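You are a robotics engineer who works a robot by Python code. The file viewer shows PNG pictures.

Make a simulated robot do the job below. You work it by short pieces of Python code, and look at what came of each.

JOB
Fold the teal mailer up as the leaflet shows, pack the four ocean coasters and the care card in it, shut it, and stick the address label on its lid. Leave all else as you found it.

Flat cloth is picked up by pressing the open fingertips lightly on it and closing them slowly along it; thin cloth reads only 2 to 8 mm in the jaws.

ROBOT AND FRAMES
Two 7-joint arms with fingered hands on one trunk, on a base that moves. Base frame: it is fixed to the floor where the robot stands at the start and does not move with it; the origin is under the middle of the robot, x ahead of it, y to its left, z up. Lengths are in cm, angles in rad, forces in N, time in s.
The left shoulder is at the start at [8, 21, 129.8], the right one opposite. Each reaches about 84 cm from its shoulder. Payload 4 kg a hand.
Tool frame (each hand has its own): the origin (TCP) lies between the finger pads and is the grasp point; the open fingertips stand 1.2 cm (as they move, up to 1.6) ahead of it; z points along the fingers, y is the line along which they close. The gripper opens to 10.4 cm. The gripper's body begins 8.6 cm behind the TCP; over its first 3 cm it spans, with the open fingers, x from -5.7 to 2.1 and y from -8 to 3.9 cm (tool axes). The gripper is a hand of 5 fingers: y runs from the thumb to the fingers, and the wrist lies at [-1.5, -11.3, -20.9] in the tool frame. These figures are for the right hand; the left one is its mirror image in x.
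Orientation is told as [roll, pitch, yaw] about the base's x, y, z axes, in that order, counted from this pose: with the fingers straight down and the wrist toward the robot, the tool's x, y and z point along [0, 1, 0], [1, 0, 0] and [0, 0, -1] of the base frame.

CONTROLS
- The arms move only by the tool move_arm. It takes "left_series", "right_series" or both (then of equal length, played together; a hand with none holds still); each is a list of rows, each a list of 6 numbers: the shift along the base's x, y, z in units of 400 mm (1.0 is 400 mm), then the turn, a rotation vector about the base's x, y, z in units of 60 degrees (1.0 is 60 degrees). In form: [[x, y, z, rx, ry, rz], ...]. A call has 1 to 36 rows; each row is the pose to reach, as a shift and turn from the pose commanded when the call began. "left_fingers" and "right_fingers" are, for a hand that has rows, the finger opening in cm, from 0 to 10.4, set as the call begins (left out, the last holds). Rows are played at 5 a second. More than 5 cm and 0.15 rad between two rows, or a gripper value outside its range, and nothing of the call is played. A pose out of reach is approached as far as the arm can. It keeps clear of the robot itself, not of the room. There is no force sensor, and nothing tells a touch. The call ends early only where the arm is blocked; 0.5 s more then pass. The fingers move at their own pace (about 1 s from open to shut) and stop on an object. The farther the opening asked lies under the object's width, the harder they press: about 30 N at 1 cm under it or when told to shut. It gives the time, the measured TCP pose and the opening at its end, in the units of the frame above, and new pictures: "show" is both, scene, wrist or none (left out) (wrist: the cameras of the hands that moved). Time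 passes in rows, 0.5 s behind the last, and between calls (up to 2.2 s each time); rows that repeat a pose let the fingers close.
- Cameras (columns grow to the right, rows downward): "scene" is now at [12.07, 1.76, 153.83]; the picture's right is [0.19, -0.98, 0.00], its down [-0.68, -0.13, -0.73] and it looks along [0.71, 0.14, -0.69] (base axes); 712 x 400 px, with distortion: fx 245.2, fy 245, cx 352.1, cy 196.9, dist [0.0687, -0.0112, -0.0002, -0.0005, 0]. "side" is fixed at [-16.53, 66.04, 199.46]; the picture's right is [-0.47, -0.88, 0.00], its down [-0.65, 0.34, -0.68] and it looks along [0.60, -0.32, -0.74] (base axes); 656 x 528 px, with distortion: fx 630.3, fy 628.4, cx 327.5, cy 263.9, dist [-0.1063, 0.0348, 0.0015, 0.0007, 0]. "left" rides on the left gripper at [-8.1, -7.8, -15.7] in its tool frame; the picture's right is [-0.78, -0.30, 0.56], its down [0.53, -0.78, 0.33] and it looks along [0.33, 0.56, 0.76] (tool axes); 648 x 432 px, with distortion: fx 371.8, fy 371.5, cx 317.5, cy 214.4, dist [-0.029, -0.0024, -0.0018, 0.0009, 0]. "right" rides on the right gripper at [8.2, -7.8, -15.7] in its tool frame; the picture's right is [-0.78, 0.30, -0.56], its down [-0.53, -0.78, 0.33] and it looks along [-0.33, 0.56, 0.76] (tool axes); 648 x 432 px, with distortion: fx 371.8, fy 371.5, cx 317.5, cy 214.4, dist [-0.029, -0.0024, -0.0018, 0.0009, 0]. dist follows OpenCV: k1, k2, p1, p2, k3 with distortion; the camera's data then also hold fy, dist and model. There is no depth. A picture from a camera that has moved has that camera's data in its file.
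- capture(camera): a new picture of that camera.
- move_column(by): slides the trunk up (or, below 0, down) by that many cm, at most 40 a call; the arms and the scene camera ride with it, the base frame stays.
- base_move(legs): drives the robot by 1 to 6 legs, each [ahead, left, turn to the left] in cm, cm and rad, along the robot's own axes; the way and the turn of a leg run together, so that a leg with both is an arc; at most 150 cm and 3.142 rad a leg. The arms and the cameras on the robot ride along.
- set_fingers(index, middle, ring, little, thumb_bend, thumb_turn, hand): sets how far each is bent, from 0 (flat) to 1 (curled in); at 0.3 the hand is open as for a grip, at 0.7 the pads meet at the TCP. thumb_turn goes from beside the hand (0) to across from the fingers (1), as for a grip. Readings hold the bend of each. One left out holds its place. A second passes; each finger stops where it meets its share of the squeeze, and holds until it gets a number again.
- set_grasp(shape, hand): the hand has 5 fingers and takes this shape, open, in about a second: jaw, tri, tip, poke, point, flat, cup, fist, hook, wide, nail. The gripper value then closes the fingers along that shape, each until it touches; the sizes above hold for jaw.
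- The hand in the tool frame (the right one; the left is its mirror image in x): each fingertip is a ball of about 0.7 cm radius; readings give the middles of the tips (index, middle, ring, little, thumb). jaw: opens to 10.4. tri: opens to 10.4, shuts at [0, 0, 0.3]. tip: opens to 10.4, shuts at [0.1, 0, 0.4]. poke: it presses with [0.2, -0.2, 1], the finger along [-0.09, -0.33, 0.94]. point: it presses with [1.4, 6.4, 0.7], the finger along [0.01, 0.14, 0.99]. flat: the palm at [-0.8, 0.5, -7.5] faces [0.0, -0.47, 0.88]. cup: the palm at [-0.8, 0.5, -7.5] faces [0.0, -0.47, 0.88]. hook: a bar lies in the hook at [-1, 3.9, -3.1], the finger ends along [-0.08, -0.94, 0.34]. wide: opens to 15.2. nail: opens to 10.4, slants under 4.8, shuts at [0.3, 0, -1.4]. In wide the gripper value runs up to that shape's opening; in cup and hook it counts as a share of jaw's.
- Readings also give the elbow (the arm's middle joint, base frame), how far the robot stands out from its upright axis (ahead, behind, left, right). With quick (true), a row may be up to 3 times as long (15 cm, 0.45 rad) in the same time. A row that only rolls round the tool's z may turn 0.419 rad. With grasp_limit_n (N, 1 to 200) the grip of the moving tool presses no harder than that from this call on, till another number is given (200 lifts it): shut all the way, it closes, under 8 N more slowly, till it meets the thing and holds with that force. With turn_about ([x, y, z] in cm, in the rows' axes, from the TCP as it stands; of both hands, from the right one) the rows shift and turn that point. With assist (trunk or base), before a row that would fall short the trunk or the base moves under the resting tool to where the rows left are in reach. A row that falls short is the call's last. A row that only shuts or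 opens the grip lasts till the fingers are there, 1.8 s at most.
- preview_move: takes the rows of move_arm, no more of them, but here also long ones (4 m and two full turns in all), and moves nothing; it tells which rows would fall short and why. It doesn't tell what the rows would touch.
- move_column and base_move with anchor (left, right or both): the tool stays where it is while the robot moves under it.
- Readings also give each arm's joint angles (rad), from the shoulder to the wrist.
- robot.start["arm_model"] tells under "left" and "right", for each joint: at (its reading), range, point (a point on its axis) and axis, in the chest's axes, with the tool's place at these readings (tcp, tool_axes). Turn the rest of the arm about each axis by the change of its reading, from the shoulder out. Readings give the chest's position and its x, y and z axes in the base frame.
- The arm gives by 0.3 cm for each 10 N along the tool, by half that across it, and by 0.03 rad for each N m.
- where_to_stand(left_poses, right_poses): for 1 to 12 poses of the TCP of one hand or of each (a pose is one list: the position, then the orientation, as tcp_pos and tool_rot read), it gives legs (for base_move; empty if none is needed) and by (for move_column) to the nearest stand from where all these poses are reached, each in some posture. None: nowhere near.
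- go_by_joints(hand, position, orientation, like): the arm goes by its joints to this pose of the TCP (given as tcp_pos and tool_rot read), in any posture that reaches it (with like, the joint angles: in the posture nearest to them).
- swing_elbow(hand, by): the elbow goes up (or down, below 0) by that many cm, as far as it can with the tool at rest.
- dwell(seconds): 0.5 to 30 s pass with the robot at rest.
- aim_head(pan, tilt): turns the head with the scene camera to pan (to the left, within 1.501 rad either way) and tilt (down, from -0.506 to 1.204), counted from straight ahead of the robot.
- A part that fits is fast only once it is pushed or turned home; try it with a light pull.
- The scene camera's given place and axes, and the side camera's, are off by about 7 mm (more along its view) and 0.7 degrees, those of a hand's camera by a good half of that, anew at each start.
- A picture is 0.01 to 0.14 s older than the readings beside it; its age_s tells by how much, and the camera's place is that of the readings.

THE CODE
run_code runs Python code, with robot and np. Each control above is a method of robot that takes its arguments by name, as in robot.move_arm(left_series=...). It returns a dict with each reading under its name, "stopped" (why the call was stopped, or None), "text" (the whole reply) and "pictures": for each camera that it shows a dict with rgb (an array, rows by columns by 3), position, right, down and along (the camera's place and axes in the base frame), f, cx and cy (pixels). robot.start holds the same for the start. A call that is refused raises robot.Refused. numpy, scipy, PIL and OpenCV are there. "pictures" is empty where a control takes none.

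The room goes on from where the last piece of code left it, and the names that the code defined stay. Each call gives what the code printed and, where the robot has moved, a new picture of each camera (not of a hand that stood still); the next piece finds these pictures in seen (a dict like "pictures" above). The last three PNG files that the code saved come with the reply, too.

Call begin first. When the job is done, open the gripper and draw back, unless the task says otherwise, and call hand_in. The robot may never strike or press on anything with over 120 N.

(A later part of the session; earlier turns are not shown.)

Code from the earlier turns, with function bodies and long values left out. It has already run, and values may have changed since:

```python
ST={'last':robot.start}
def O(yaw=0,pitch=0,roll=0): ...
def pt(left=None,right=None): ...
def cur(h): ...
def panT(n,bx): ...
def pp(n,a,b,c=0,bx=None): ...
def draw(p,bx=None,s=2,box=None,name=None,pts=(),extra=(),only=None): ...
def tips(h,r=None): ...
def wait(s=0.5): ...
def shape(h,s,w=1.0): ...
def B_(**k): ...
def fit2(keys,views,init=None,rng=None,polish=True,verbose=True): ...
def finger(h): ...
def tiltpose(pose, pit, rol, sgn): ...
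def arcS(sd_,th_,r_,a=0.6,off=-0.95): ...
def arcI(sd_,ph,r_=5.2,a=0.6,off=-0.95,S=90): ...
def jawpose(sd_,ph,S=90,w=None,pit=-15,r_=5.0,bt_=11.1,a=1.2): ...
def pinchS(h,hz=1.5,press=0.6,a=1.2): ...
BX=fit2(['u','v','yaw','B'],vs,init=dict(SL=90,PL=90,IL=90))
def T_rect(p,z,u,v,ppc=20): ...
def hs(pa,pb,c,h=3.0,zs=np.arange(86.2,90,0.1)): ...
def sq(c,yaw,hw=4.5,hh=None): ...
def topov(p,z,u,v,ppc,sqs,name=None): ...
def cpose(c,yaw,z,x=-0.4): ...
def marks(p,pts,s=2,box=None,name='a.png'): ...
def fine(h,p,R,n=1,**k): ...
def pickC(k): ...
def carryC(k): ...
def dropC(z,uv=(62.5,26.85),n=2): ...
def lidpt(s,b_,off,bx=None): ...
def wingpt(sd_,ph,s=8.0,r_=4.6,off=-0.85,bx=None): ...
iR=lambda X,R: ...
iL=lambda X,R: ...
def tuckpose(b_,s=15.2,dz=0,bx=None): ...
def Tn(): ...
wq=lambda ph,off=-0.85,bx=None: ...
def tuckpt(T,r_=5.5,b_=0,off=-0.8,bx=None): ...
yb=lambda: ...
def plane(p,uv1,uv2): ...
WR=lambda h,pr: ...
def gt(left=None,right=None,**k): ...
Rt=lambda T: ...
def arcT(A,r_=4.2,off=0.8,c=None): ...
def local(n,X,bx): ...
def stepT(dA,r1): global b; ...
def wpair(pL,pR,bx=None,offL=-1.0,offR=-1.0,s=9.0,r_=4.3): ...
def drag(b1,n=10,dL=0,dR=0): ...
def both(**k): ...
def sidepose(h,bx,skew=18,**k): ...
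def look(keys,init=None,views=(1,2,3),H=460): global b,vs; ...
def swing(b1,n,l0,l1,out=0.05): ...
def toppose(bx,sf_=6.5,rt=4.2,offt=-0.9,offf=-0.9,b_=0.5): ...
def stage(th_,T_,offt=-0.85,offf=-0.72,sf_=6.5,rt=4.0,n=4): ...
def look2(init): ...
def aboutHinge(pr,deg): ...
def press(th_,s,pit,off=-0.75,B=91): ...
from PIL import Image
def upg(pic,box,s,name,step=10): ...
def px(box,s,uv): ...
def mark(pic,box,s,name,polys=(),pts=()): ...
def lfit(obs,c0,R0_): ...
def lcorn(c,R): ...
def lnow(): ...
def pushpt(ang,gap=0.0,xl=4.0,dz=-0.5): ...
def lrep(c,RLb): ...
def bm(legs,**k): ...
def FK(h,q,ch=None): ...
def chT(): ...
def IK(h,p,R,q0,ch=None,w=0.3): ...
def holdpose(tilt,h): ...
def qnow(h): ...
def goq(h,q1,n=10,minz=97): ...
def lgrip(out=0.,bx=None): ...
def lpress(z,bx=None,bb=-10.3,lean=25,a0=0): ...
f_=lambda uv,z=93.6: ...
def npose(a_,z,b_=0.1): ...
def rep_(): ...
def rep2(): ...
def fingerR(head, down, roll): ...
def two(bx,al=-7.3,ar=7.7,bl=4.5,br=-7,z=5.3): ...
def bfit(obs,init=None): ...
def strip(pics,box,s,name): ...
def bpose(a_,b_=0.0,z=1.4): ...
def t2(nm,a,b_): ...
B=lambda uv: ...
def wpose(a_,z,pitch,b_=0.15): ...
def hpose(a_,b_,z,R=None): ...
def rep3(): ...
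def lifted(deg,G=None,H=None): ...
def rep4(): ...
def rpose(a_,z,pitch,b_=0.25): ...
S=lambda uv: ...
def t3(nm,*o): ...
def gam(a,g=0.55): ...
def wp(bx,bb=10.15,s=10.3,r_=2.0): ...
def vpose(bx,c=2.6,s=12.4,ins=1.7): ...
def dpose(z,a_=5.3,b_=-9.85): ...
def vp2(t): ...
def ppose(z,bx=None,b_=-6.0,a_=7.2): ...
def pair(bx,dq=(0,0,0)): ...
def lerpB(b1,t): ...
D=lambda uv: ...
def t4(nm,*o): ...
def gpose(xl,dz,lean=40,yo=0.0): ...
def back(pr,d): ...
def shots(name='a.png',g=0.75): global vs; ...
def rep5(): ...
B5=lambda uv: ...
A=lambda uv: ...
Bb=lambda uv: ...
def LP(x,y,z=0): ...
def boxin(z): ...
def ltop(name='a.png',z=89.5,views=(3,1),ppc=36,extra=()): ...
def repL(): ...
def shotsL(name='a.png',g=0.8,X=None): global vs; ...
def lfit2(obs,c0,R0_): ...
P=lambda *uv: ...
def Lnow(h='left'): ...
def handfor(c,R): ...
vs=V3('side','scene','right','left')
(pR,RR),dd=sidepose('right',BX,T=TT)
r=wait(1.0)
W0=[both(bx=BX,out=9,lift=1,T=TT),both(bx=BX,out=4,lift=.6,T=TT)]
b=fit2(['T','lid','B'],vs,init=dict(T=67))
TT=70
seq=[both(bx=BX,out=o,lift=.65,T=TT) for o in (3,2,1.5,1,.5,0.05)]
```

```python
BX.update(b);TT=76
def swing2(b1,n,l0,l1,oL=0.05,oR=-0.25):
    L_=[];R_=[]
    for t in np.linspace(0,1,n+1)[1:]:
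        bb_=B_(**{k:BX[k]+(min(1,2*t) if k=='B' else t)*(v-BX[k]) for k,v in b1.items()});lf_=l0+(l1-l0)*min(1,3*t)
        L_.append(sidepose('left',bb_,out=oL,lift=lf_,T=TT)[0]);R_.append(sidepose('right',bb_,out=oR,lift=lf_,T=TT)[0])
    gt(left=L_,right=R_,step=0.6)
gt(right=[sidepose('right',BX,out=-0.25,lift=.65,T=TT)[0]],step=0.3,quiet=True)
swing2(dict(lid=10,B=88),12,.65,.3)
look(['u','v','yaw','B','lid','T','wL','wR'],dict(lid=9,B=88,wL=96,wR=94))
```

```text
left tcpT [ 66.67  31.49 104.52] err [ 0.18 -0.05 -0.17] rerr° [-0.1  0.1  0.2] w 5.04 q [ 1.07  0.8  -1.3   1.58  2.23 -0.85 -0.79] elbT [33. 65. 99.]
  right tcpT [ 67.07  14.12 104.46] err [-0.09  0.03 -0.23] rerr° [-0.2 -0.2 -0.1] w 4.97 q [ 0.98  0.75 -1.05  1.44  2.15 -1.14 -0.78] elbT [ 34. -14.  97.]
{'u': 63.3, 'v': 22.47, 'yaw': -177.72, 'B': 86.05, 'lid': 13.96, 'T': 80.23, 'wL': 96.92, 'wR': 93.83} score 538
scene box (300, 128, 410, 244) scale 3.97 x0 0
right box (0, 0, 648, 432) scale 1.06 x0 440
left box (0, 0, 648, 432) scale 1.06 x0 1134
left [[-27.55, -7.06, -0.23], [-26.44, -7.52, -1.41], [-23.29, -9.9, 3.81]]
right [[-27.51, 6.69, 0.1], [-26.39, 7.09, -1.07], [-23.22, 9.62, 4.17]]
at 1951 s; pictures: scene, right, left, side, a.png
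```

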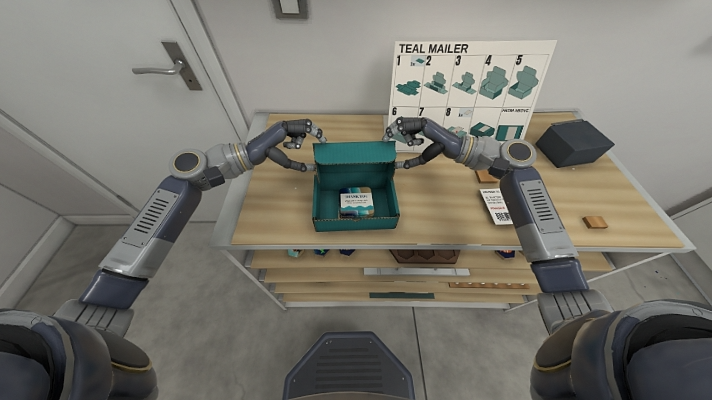

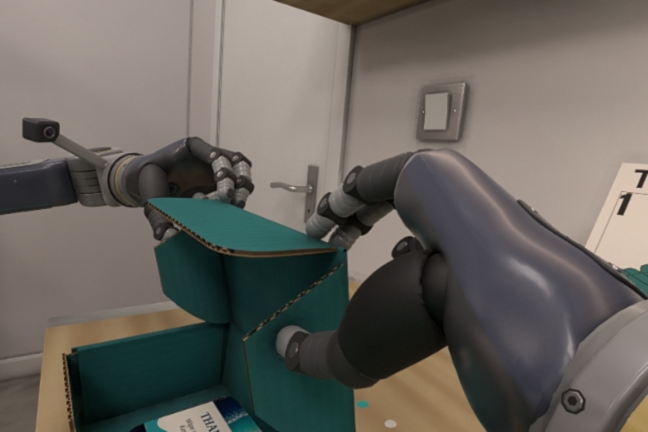

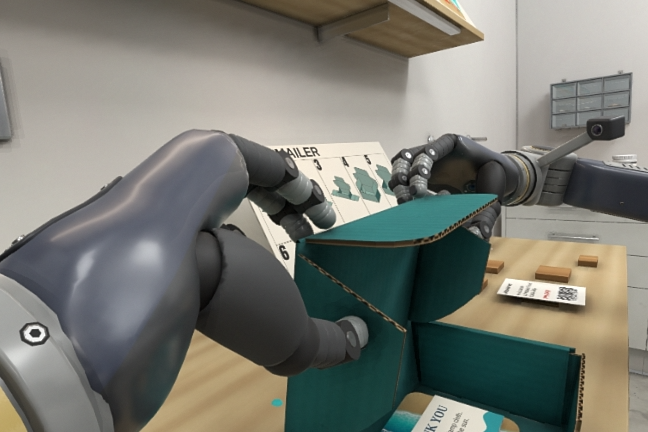

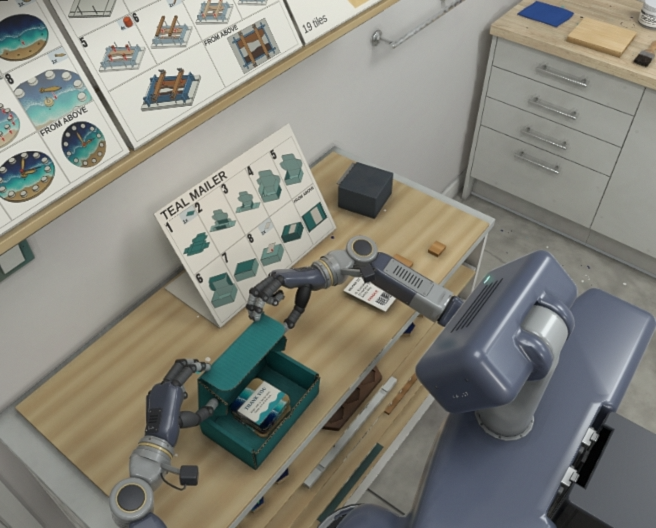

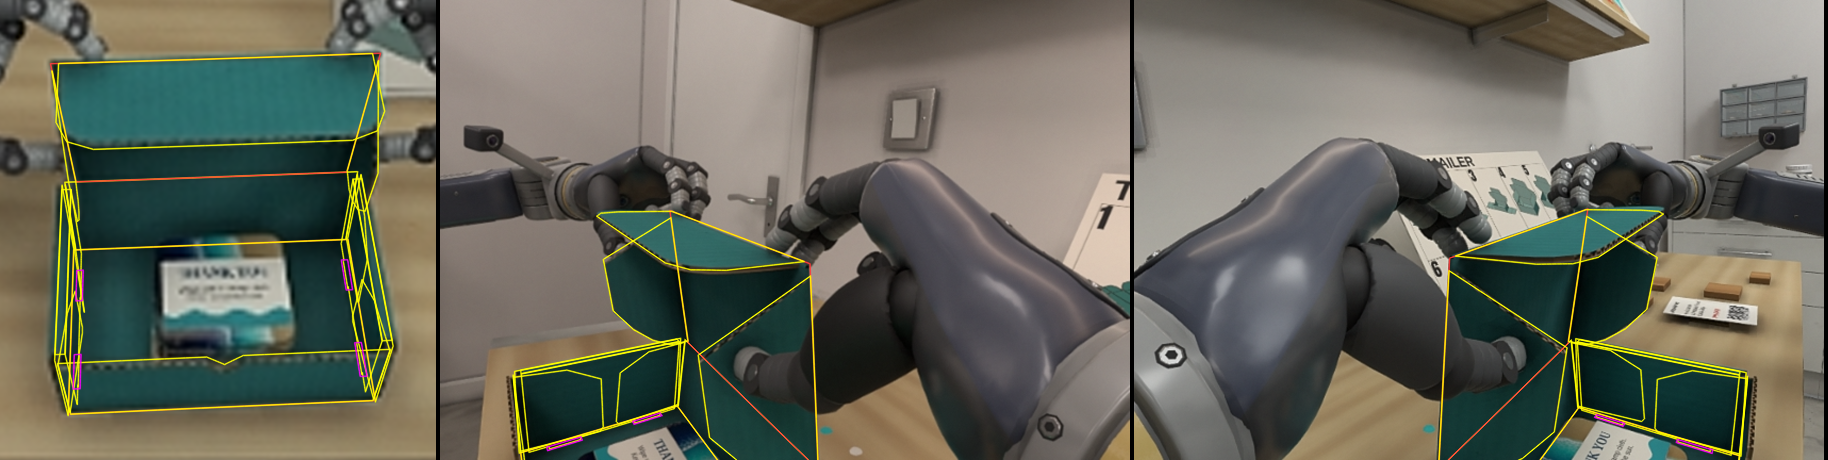

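```python
BX.update(b);BX['F']=83
swing2(dict(lid=33,B=88.5),8,.3,.2,oL=0.05,oR=-0.15)
look(['u','v','yaw','B','lid','T','F'],dict(lid=33,B=88))
```

```text
left tcpT [ 62.28  31.15 102.26] err [ 0.06 -0.16 -0.05] rerr° [ 0.  -0.   0.1] w 5.0 q [ 1.24  0.53 -1.34  1.66  2.19 -1.02 -1.29] elbT [27. 60. 94.]
  right tcpT [ 62.99  13.75 102.2 ] err [ 0.07 -0.01 -0.11] rerr° [-0.1 -0.3 -0.2] w 4.97 q [ 1.1   0.52 -1.05  1.52  2.15 -1.28 -1.25] elbT [ 29. -10.  94.]
{'u': 63.29, 'v': 22.43, 'yaw': -177.98, 'B': 86.36, 'lid': 35.58, 'T': 81.04, 'F': 86.73} score 441
scene box (300, 149, 410, 243) scale 4.89 x0 0
right box (0, 0, 648, 432) scale 1.06 x0 542
left box (0, 0, 648, 432) scale 1.06 x0 1236
left [[-27.72, -6.93, 0.35], [-26.64, -7.38, -0.86], [-23.48, -9.7, 4.32]]
right [[-27.72, 6.81, 0.41], [-26.51, 7.25, -0.86], [-23.07, 9.65, 4.25]]
at 1954 s; pictures: scene, right, left, side, a.png
```

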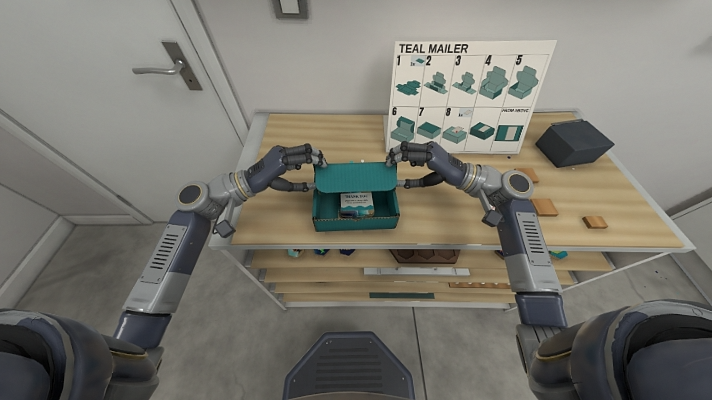

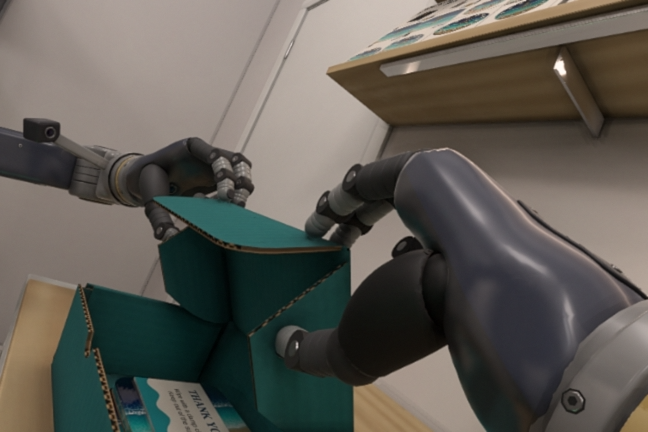

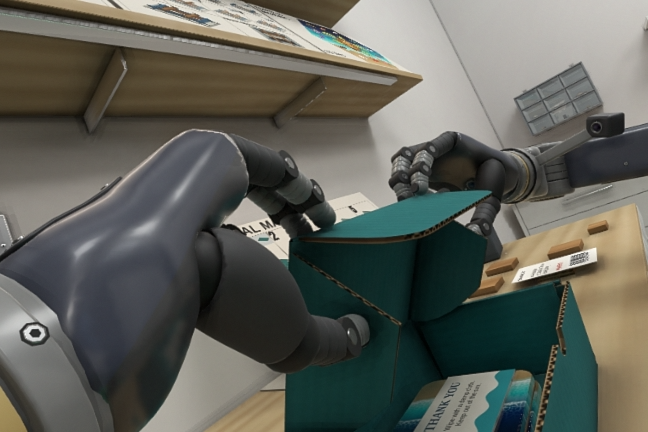

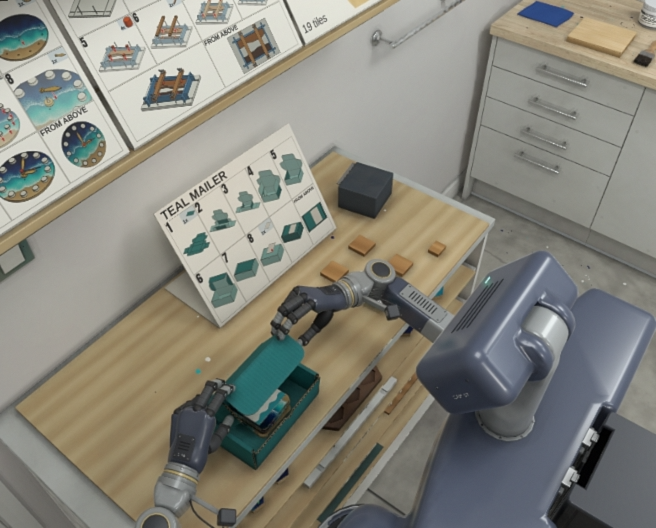

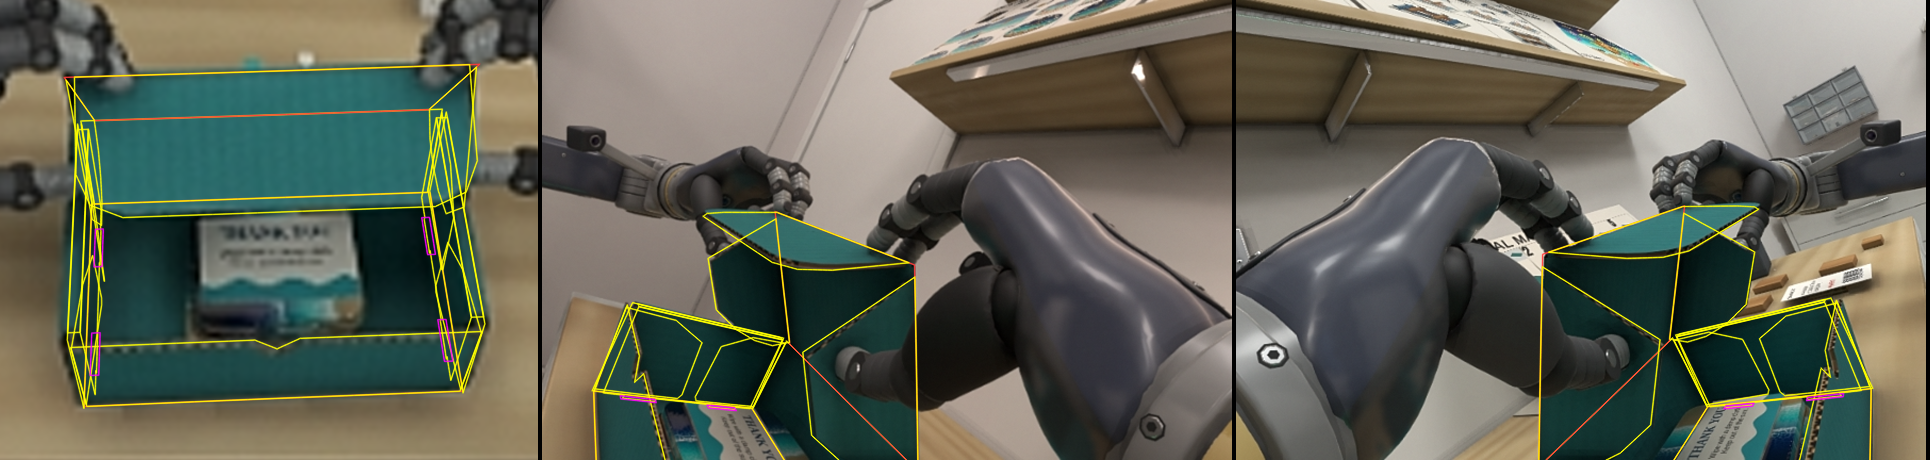

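```python
BX.update(b);TT=78
swing2(dict(lid=54,B=87.5),8,.3,.3,oL=0.0,oR=-0.1)
look(['u','v','yaw','B','lid','T','F'],dict(lid=54,B=87))
```

```text
left tcpT [59.95 31.   99.04] err [ 0.14 -0.14 -0.23] rerr° [-0.2  0.3  0.4] w 5.09 q [ 1.37  0.34 -1.37  1.61  2.16 -1.24 -1.73] elbT [24. 56. 92.]
  right tcpT [60.31 13.56 99.08] err [-0.11 -0.04 -0.19] rerr° [ 0.1 -0.   0. ] w 4.96 q [ 1.15  0.37 -1.01  1.47  2.15 -1.48 -1.68] elbT [27. -6. 92.]
{'u': 63.28, 'v': 22.46, 'yaw': -177.93, 'B': 87.71, 'lid': 53.13, 'T': 81.47, 'F': 88.34} score 409
scene box (301, 159, 410, 243) scale 5.48 x0 0
right box (0, 0, 648, 432) scale 1.06 x0 601
left box (0, 0, 648, 432) scale 1.06 x0 1295
left [[-27.44, -6.78, 0.42], [-26.32, -7.29, -0.87], [-22.99, -9.67, 4.3]]
right [[-27.59, 6.97, 0.56], [-26.53, 7.38, -0.68], [-23.02, 9.78, 4.39]]
at 1956 s; pictures: scene, right, left, side, a.png
```

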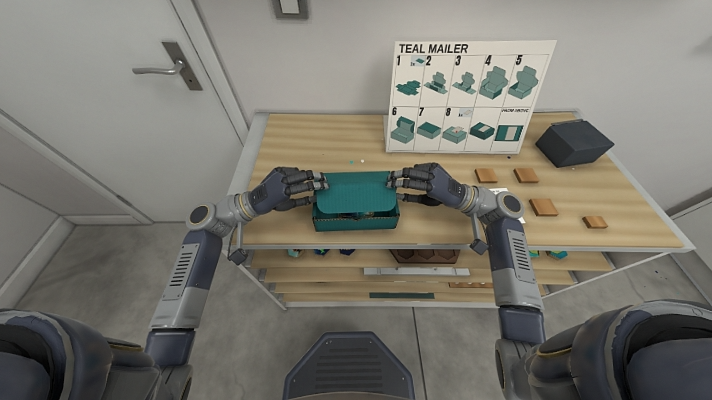

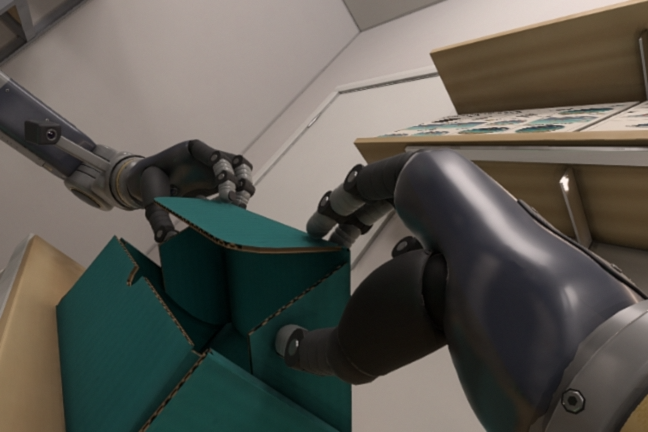

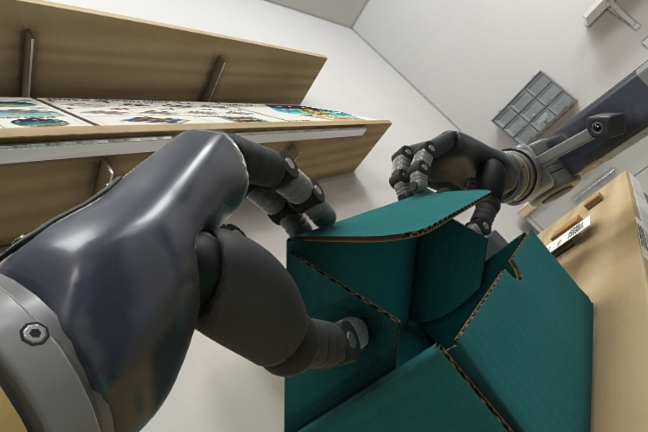

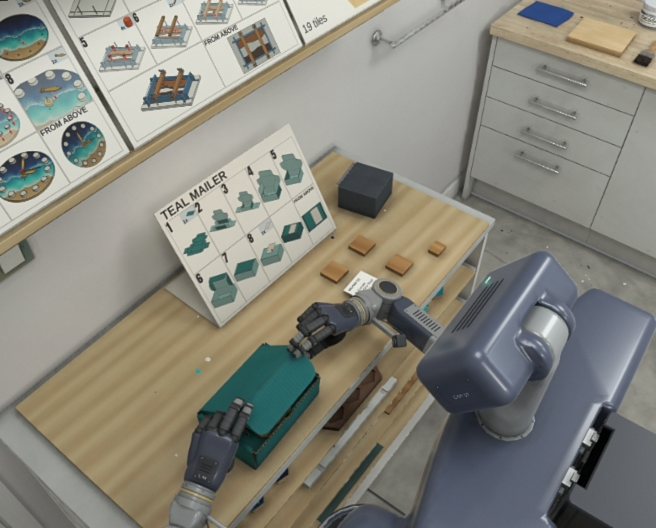

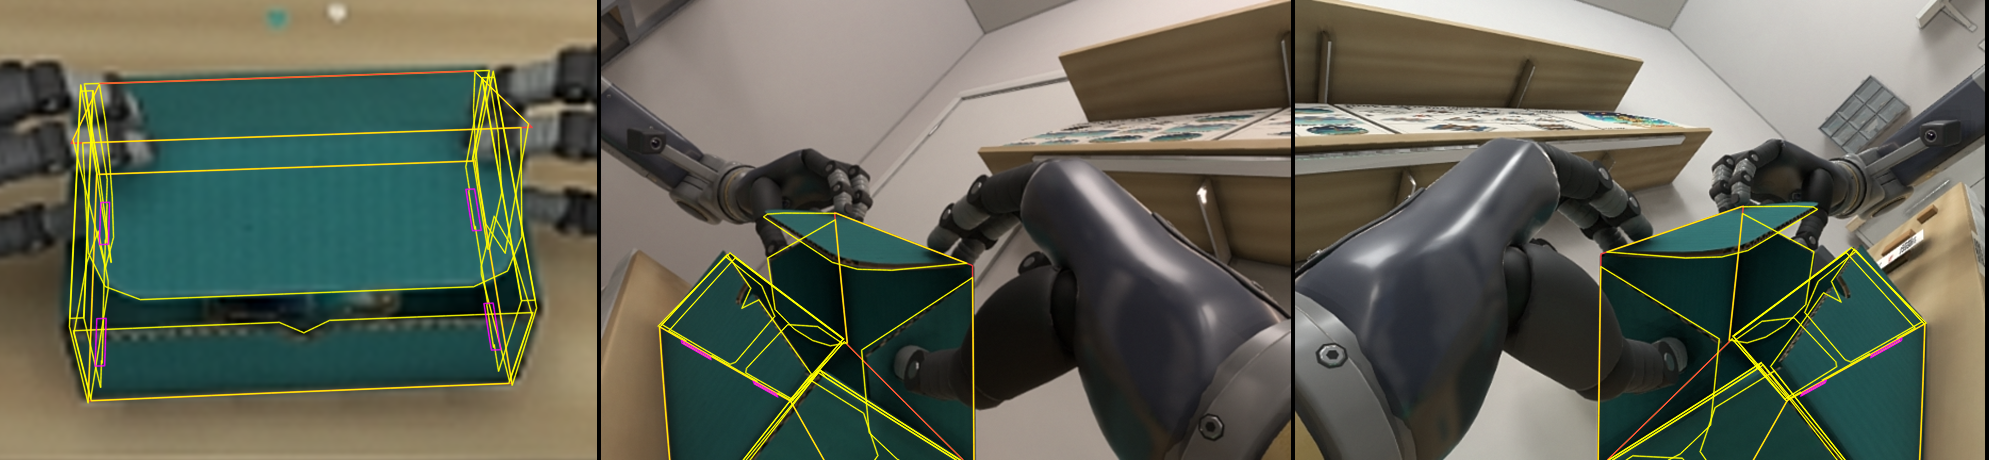

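```python
BX.update(b);BX.update(wL=88,wR=88,F=84)
pl,RL1=cur('left');pr,Rr_=cur('right');bax=panT('base',BX)[0][:,1]
gt(left=[(pl-0.8*bax,RL1)],right=[(pr+0.8*bax,Rr_)],step=0.4)
gt(right=[(pr+1.5*bax+[0,0,0.8],Rr_),(pr+7*bax+[0,0,3],Rr_)],step=1.5)
gt(right=[((57,4,108),O(55,-25)),((57,9,110),O(20,-10))],step=2.5)
shape('right','jaw')
look(['u','v','yaw','B','lid','T'],views=(0,2,3))
```

```text
left tcpT [59.87 31.85 99.08] err [ 0.1  -0.1  -0.19] rerr° [-0.2 -0.1  0.3] w 4.99 q [ 1.38  0.35 -1.36  1.6   2.17 -1.27 -1.74] elbT [24. 55. 92.]
  right tcpT [60.42 12.86 99.08] err [-0.03  0.07 -0.19] rerr° [-0.  -0.   0.1] w 5.0 q [ 1.17  0.39 -1.03  1.46  2.17 -1.49 -1.68] elbT [27. -7. 92.]
  right tcpT [ 60.57   6.69 102.04] err [-0.1   0.1  -0.23] rerr° [-0.   0.   0.2] w 5.0 q [ 1.2   0.52 -0.96  1.4   2.27 -1.58 -1.61] elbT [ 28. -10.  93.]
  right tcpT [ 56.93   9.03 109.88] err [-0.07  0.03 -0.12] rerr° [-0.2 -0.2  0.1] w 5.0 q [ 1.08  1.44 -1.03  2.3   1.23 -1.48  0.76] elbT [ 36. -23. 115.]
{'u': 63.46, 'v': 22.3, 'yaw': -178.02, 'B': 87.78, 'lid': 53.71, 'T': 79.21} score 390
side box (185, 329, 332, 480) scale 3.05 x0 0
right box (0, 0, 648, 432) scale 1.06 x0 452
left box (0, 0, 648, 432) scale 1.06 x0 1146
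left [[-27.58, -7.84, 0.4], [-26.53, -8.27, -0.89], [-23.22, -10.64, 4.3]]
right [[-31.19, 10.74, -8.13], [-30.65, 12.3, -8.36], [-38.53, 14.86, 0.28]]
at 1964 s; pictures: scene, right, left, side, a.png
```

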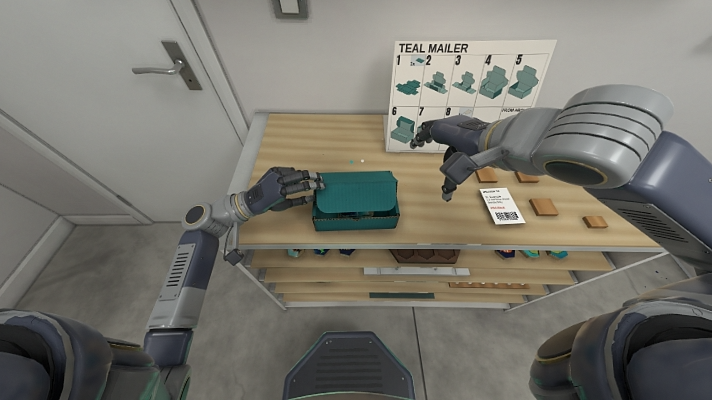

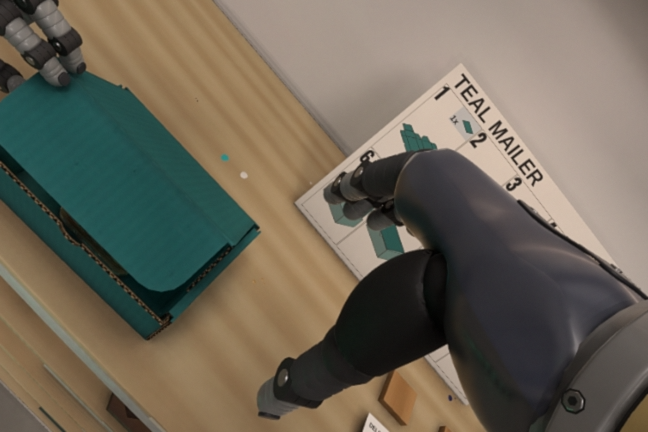

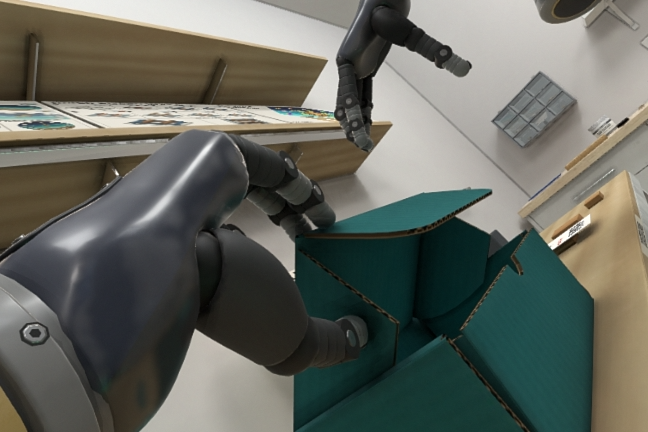

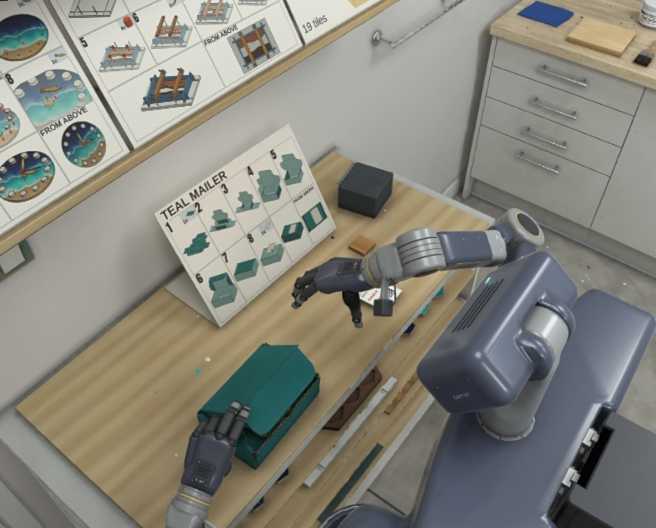

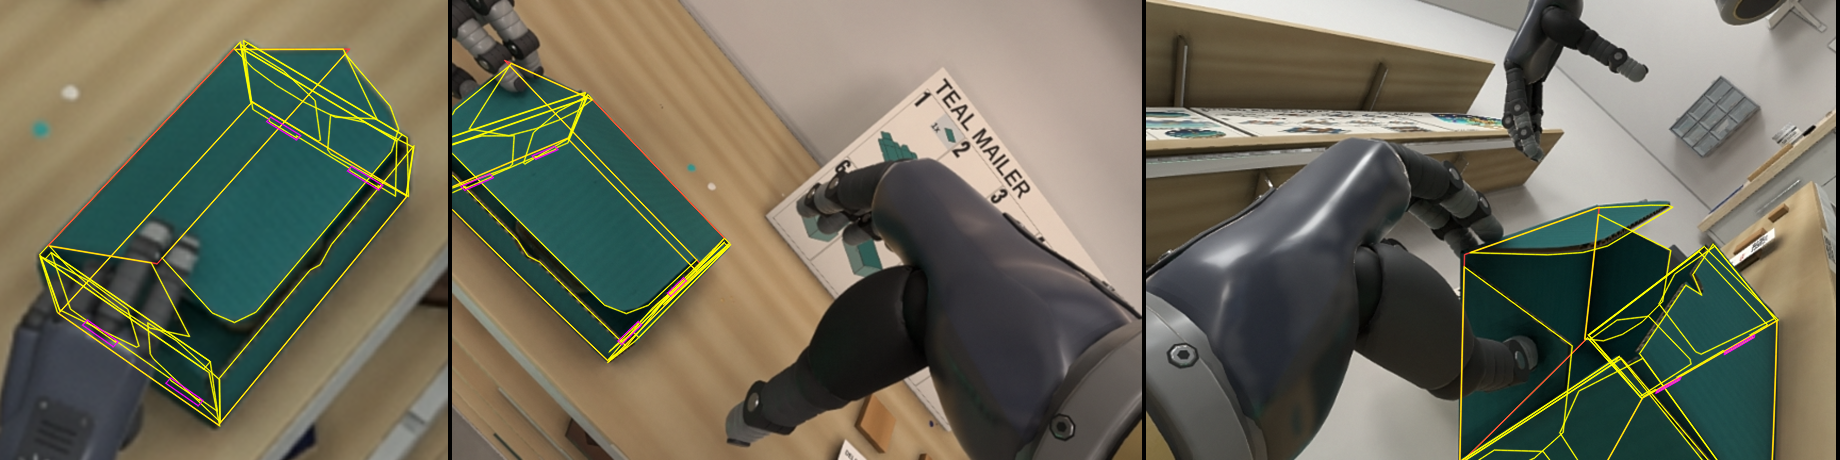

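```python
BX.update(b);BX.update(u=63.38,v=22.38,T=78)
(p,R),d=toppose(B_(lid=53.2),offt=-1.5,offf=-0.8)
print(p,d,WR('right',(p,R)))
for th_,T_ in ((53,78),(55,95),(58,108),(67,108)):
    bb_=B_(lid=th_,T=T_);print(th_,T_,local('base',pp('T',-33.2,0,0,bb_),bb_),local('base',pp('F',13.75,3,0,bb_),bb_))
pt(right=[(p+[0,0,8],R),(p,R)])
gt(right=[(p+[0,0,8],R)],rf=d-1.55,step=2.5);wait(0.5)
print(ST['last']['right_fingertips'],d)
gt(right=[(p+[0,0,1.5],R)],step=1.5)
fine('right',p,R,step=0.4)
look(['u','v','yaw','B','lid','T'],views=(0,2,3))
print(local('T',tips('right')[4],b))
```

```text
[61.03 21.8  99.48] 9.919600561598932 [ 54.15  20.06 122.21]
53 78 [ 8.09  0.   11.24] [7.44 3.   7.01]
55 95 [6.78 0.   9.47] [7.44 3.   7.01]
58 108 [5.53 0.   8.18] [7.44 3.   7.01]
67 108 [5.55 0.   6.21] [7.44 3.   7.01]
every row is in reach
right fingertips at the last pose, as now bent (base frame): [[50.4, 49.1, 97.8], [51.2, 47.6, 97.7], [52.2, 46.2, 98.1], [52.9, 44.9, 100.0], [40.4, 43.2, 100.3]]
  right tcpT [ 60.93  21.94 107.2 ] err [-0.11  0.14 -0.28] rerr° [-0.1  0.2  0. ] w 8.53 q [ 0.35  1.66 -1.26  1.75  1.27 -1.75  1.29] elbT [ 52.  -9. 122.]
[[0.62, 4.97, 0.36], [-1.14, 4.81, 0.41], [-2.67, 4.95, 0.0], [-4.29, 5.05, -1.6], [-0.01, -4.99, 0.29]] 9.919600561598932
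  right tcpT [ 60.95  21.82 100.84] err [-0.09  0.02 -0.14] rerr° [ 0.1 -0.1  0. ] w 8.53 q [ 0.38  1.54 -1.41  1.81  1.13 -1.64  1.34] elbT [ 51. -10. 119.]
fine right [61.14 21.87 99.33] want [61.03 21.8  99.48]
{'u': 63.38, 'v': 22.39, 'yaw': -177.93, 'B': 87.92, 'lid': 54.26, 'T': 79.37} score 334
side box (185, 330, 332, 480) scale 3.07 x0 0
right box (0, 0, 648, 432) scale 1.06 x0 455
left box (0, 0, 648, 432) scale 1.06 x0 1149
left [[-27.53, -7.84, 0.22], [-26.41, -8.25, -1.09], [-23.15, -10.62, 4.13]]
right [[-20.13, -0.13, -0.96], [-20.01, 1.53, -0.85], [-29.01, 0.45, 3.51]]
[-30.62   0.45  -1.57]
at 1970 s; pictures: scene, right, side, a.png
```

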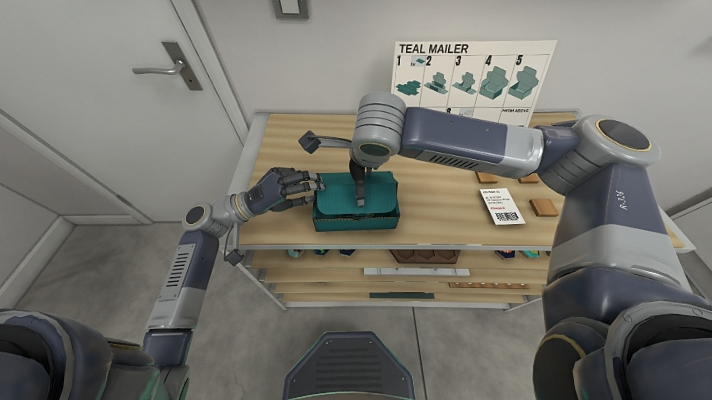

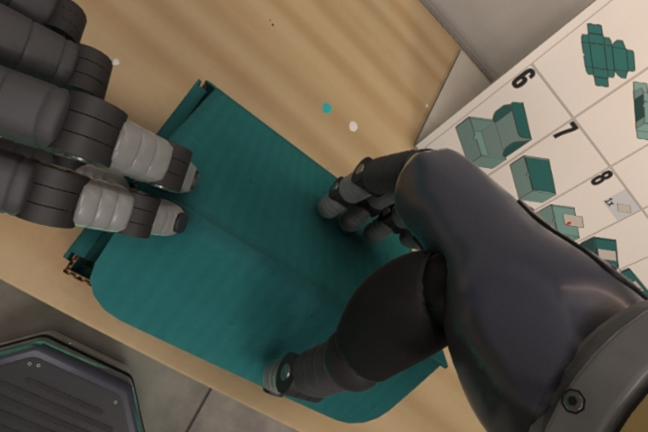

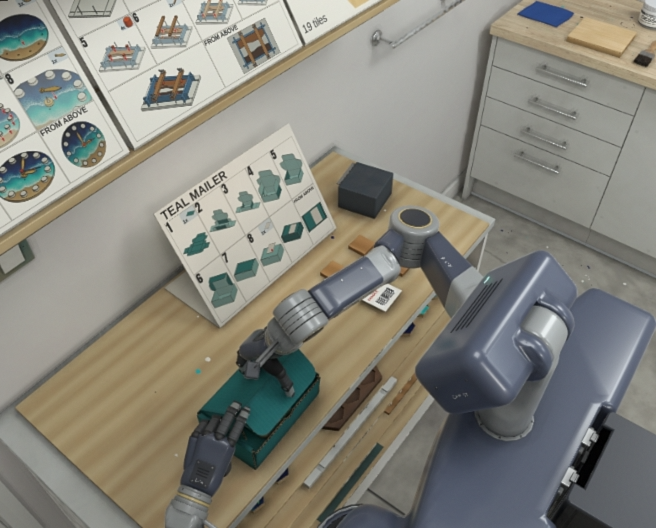

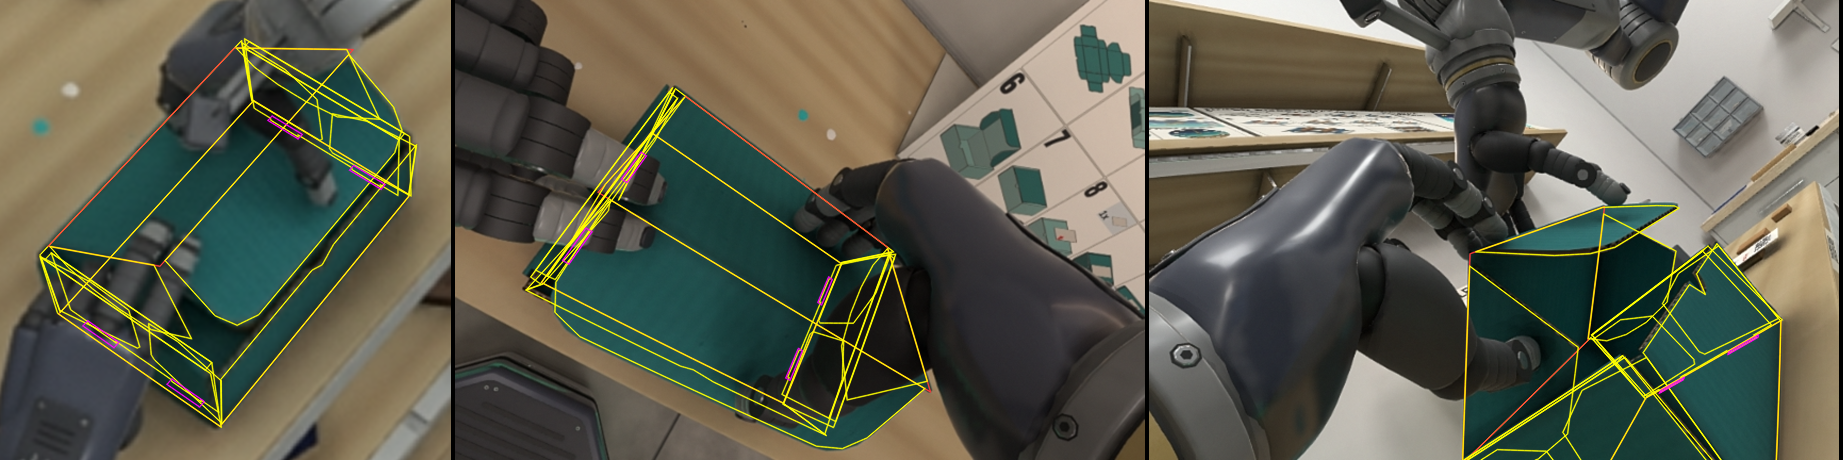

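```python
BX.update(b)
pl,RL1=cur('left')
gt(left=[(pl-0.7*bax+[0,0,0.6],RL1),(pl-7*bax+[0,0,3],RL1)],step=1.0)
gt(left=[((61,47,104),O(-80,-20))],step=2.5)
finger('left')
Rb=O(-96+yb(),0)
Xb=pp('base',-7.75,0.3,4.9);print(Xb)
w=[iL(Xb+[2.2,16,9],Rb),iL(Xb+[2.2,10,7],Rb),iL(Xb+[2,3,1],Rb),iL(Xb+[1.2,0,0],Rb)]
pt(left=w)
gt(left=w,step=1.5)
look(['u','v','yaw','B','lid','T'],views=(0,2,3))
print(local('base',tips('left')[0],b),local('base',tips('left')[4],b))
```

```text
left tcpT [ 59.74  39.11 102.17] err [ 0.21  0.17 -0.1 ] rerr° [-0.3 -0.   0.2] w 4.94 q [ 1.43  0.49 -1.26  1.58  2.29 -1.38 -1.65] elbT [24. 59. 93.]
  left tcpT [ 61.13  46.99 103.79] err [ 0.13 -0.01 -0.21] rerr° [-0.  -0.2  0. ] w 4.94 q [ 1.23  1.23 -1.22  1.56  2.1  -1.44 -1.09] elbT [ 32.  73. 109.]
[0.01, 1.0, 1.0, 1.0, 0.99, 0.87] [[-1.19, 9.59, -2.53], [1.0, -0.73, -5.77], [2.49, -0.9, -6.2], [3.74, -1.02, -6.63], [-1.86, 3.1, -2.74]]
[71.14 22.37 91.25]
every row is in reach
left fingertips at the last pose, as now bent (base frame): [[55.8, 51.3, 91.2], [54.0, 61.7, 94.5], [55.3, 62.6, 94.9], [56.4, 63.0, 95.4], [52.8, 57.2, 91.4]]
  left tcpT [74.42 31.91 88.65] err [ 0.21  0.04 -0.15] rerr° [-0.  -0.2 -0. ] w 5.01 q [ 0.38  1.28 -1.42  0.84  1.87 -1.27 -1.31] elbT [ 50.  58. 111.]
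{'u': 63.36, 'v': 22.53, 'yaw': -177.73, 'B': 87.41, 'lid': 56.21, 'T': 78.37} score 308
side box (184, 330, 331, 481) scale 3.05 x0 0
right box (0, 0, 648, 432) scale 1.06 x0 452
left box (0, 0, 648, 432) scale 1.06 x0 1146
left [[-10.71, 0.47, 0.54], [-9.99, -9.55, -4.03], [-10.8, -6.06, 0.35]]
right [[-20.26, 0.21, -0.89], [-20.26, 1.75, -0.95], [-29.23, 0.61, 3.21]]
[-9.19  0.47  4.83] [-9.23 -6.06  5.03]
at 1986 s; pictures: scene, left, side, a.png
```

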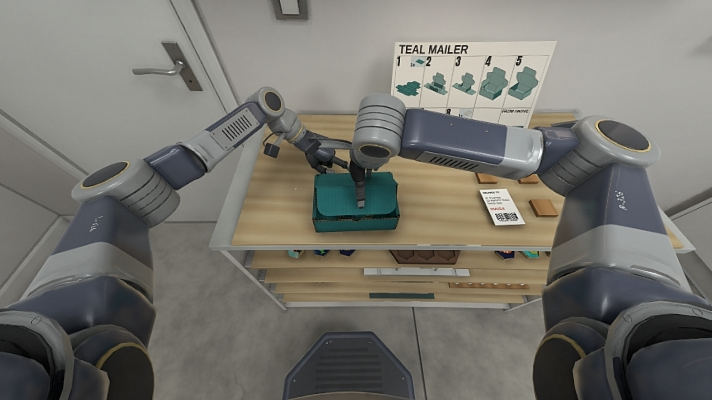

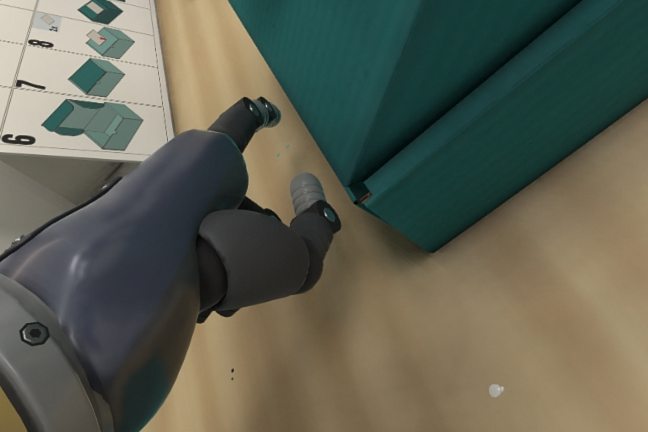

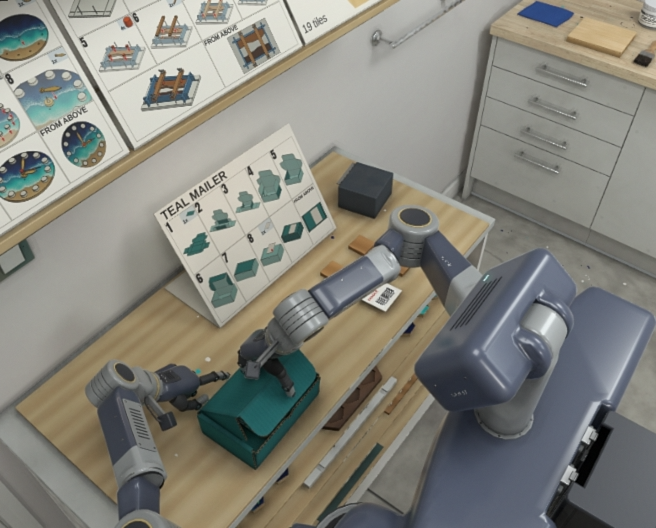

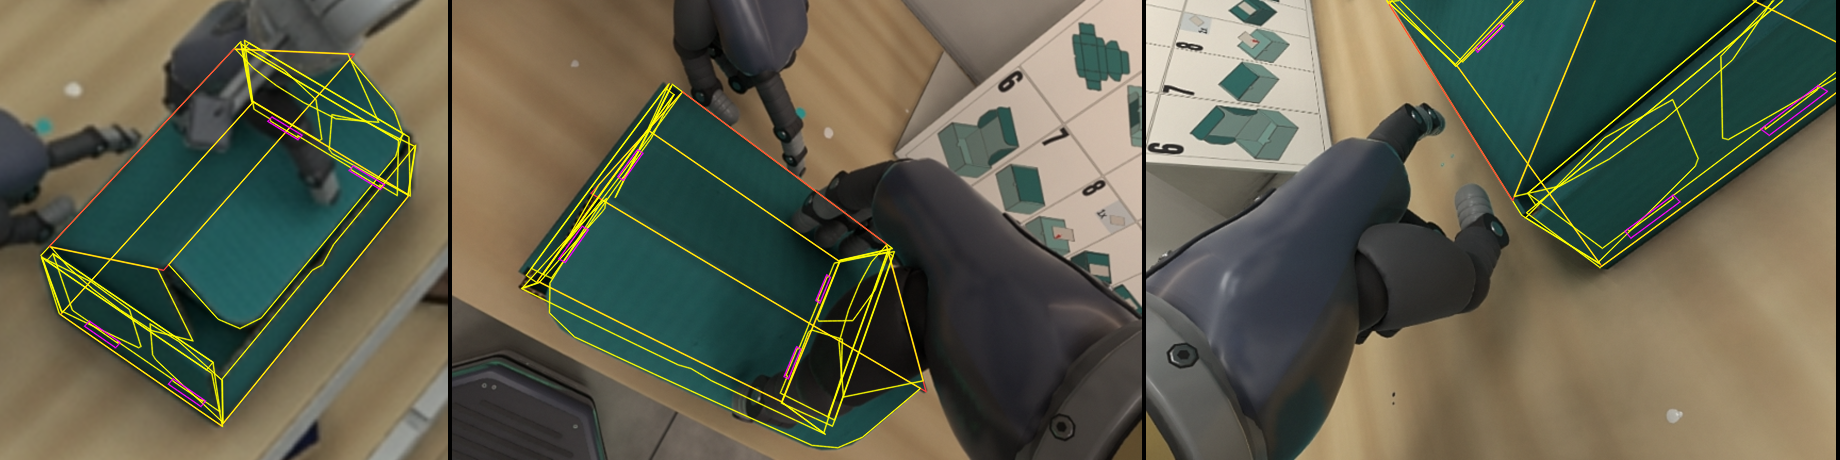

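```python
BX.update(b);fw=panT('base',BX)[0][:,0]
pl,RL1=cur('left');gt(left=[(pl+1.35*fw,RL1)],step=0.4,quiet=True)
print(local('base',tips('left')[0],BX))
stage(55,80,offf=-0.8);stage(55,92,offf=-0.8)
def look2(init):
    look(['u','v','yaw','B','lid','T'],init,views=(0,2,3))
    print(local('T',tips('right')[4],b),'tip',local('base',pp('T',-33.2,0,0,b),b),'wall',local('base',pp('F',13.75,3,0,b),b))
    a=draw(vs[2],b,s=2.5,box=(20,130,420,432),only=[]);c=draw(vs[0],b,s=7,box=(215,360,330,468),only=[])
    Image.fromarray(np.hstack([a[:750],c[:750]])).save('b.png')
look2(dict(lid=55,T=92))
```

```text
[-7.73  0.47  4.94]
2g 9.208163284664499 9.190000000000001 err [-0.01  0.26 -0.29]
2g 8.635164792686522 8.915 err [-0.11  0.16 -0.25]
{'u': 63.25, 'v': 22.54, 'yaw': -178.69, 'B': 88.69, 'lid': 57.33, 'T': 91.77} score 311
side box (185, 330, 332, 481) scale 3.05 x0 0
right box (0, 0, 648, 432) scale 1.06 x0 452
left box (0, 0, 648, 432) scale 1.06 x0 1146
left [[-11.79, 0.36, 1.21], [-11.01, -9.72, -3.22], [-11.96, -6.17, 1.08]]
right [[-19.89, -0.28, -1.06], [-19.98, 1.36, -1.02], [-27.69, 0.45, 3.38]]
[-30.1    0.45  -1.04] tip [7.31 0.   8.88] wall [7.44 3.   7.01]
at 1990 s; pictures: scene, right, left, side, a.png, b.png
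```

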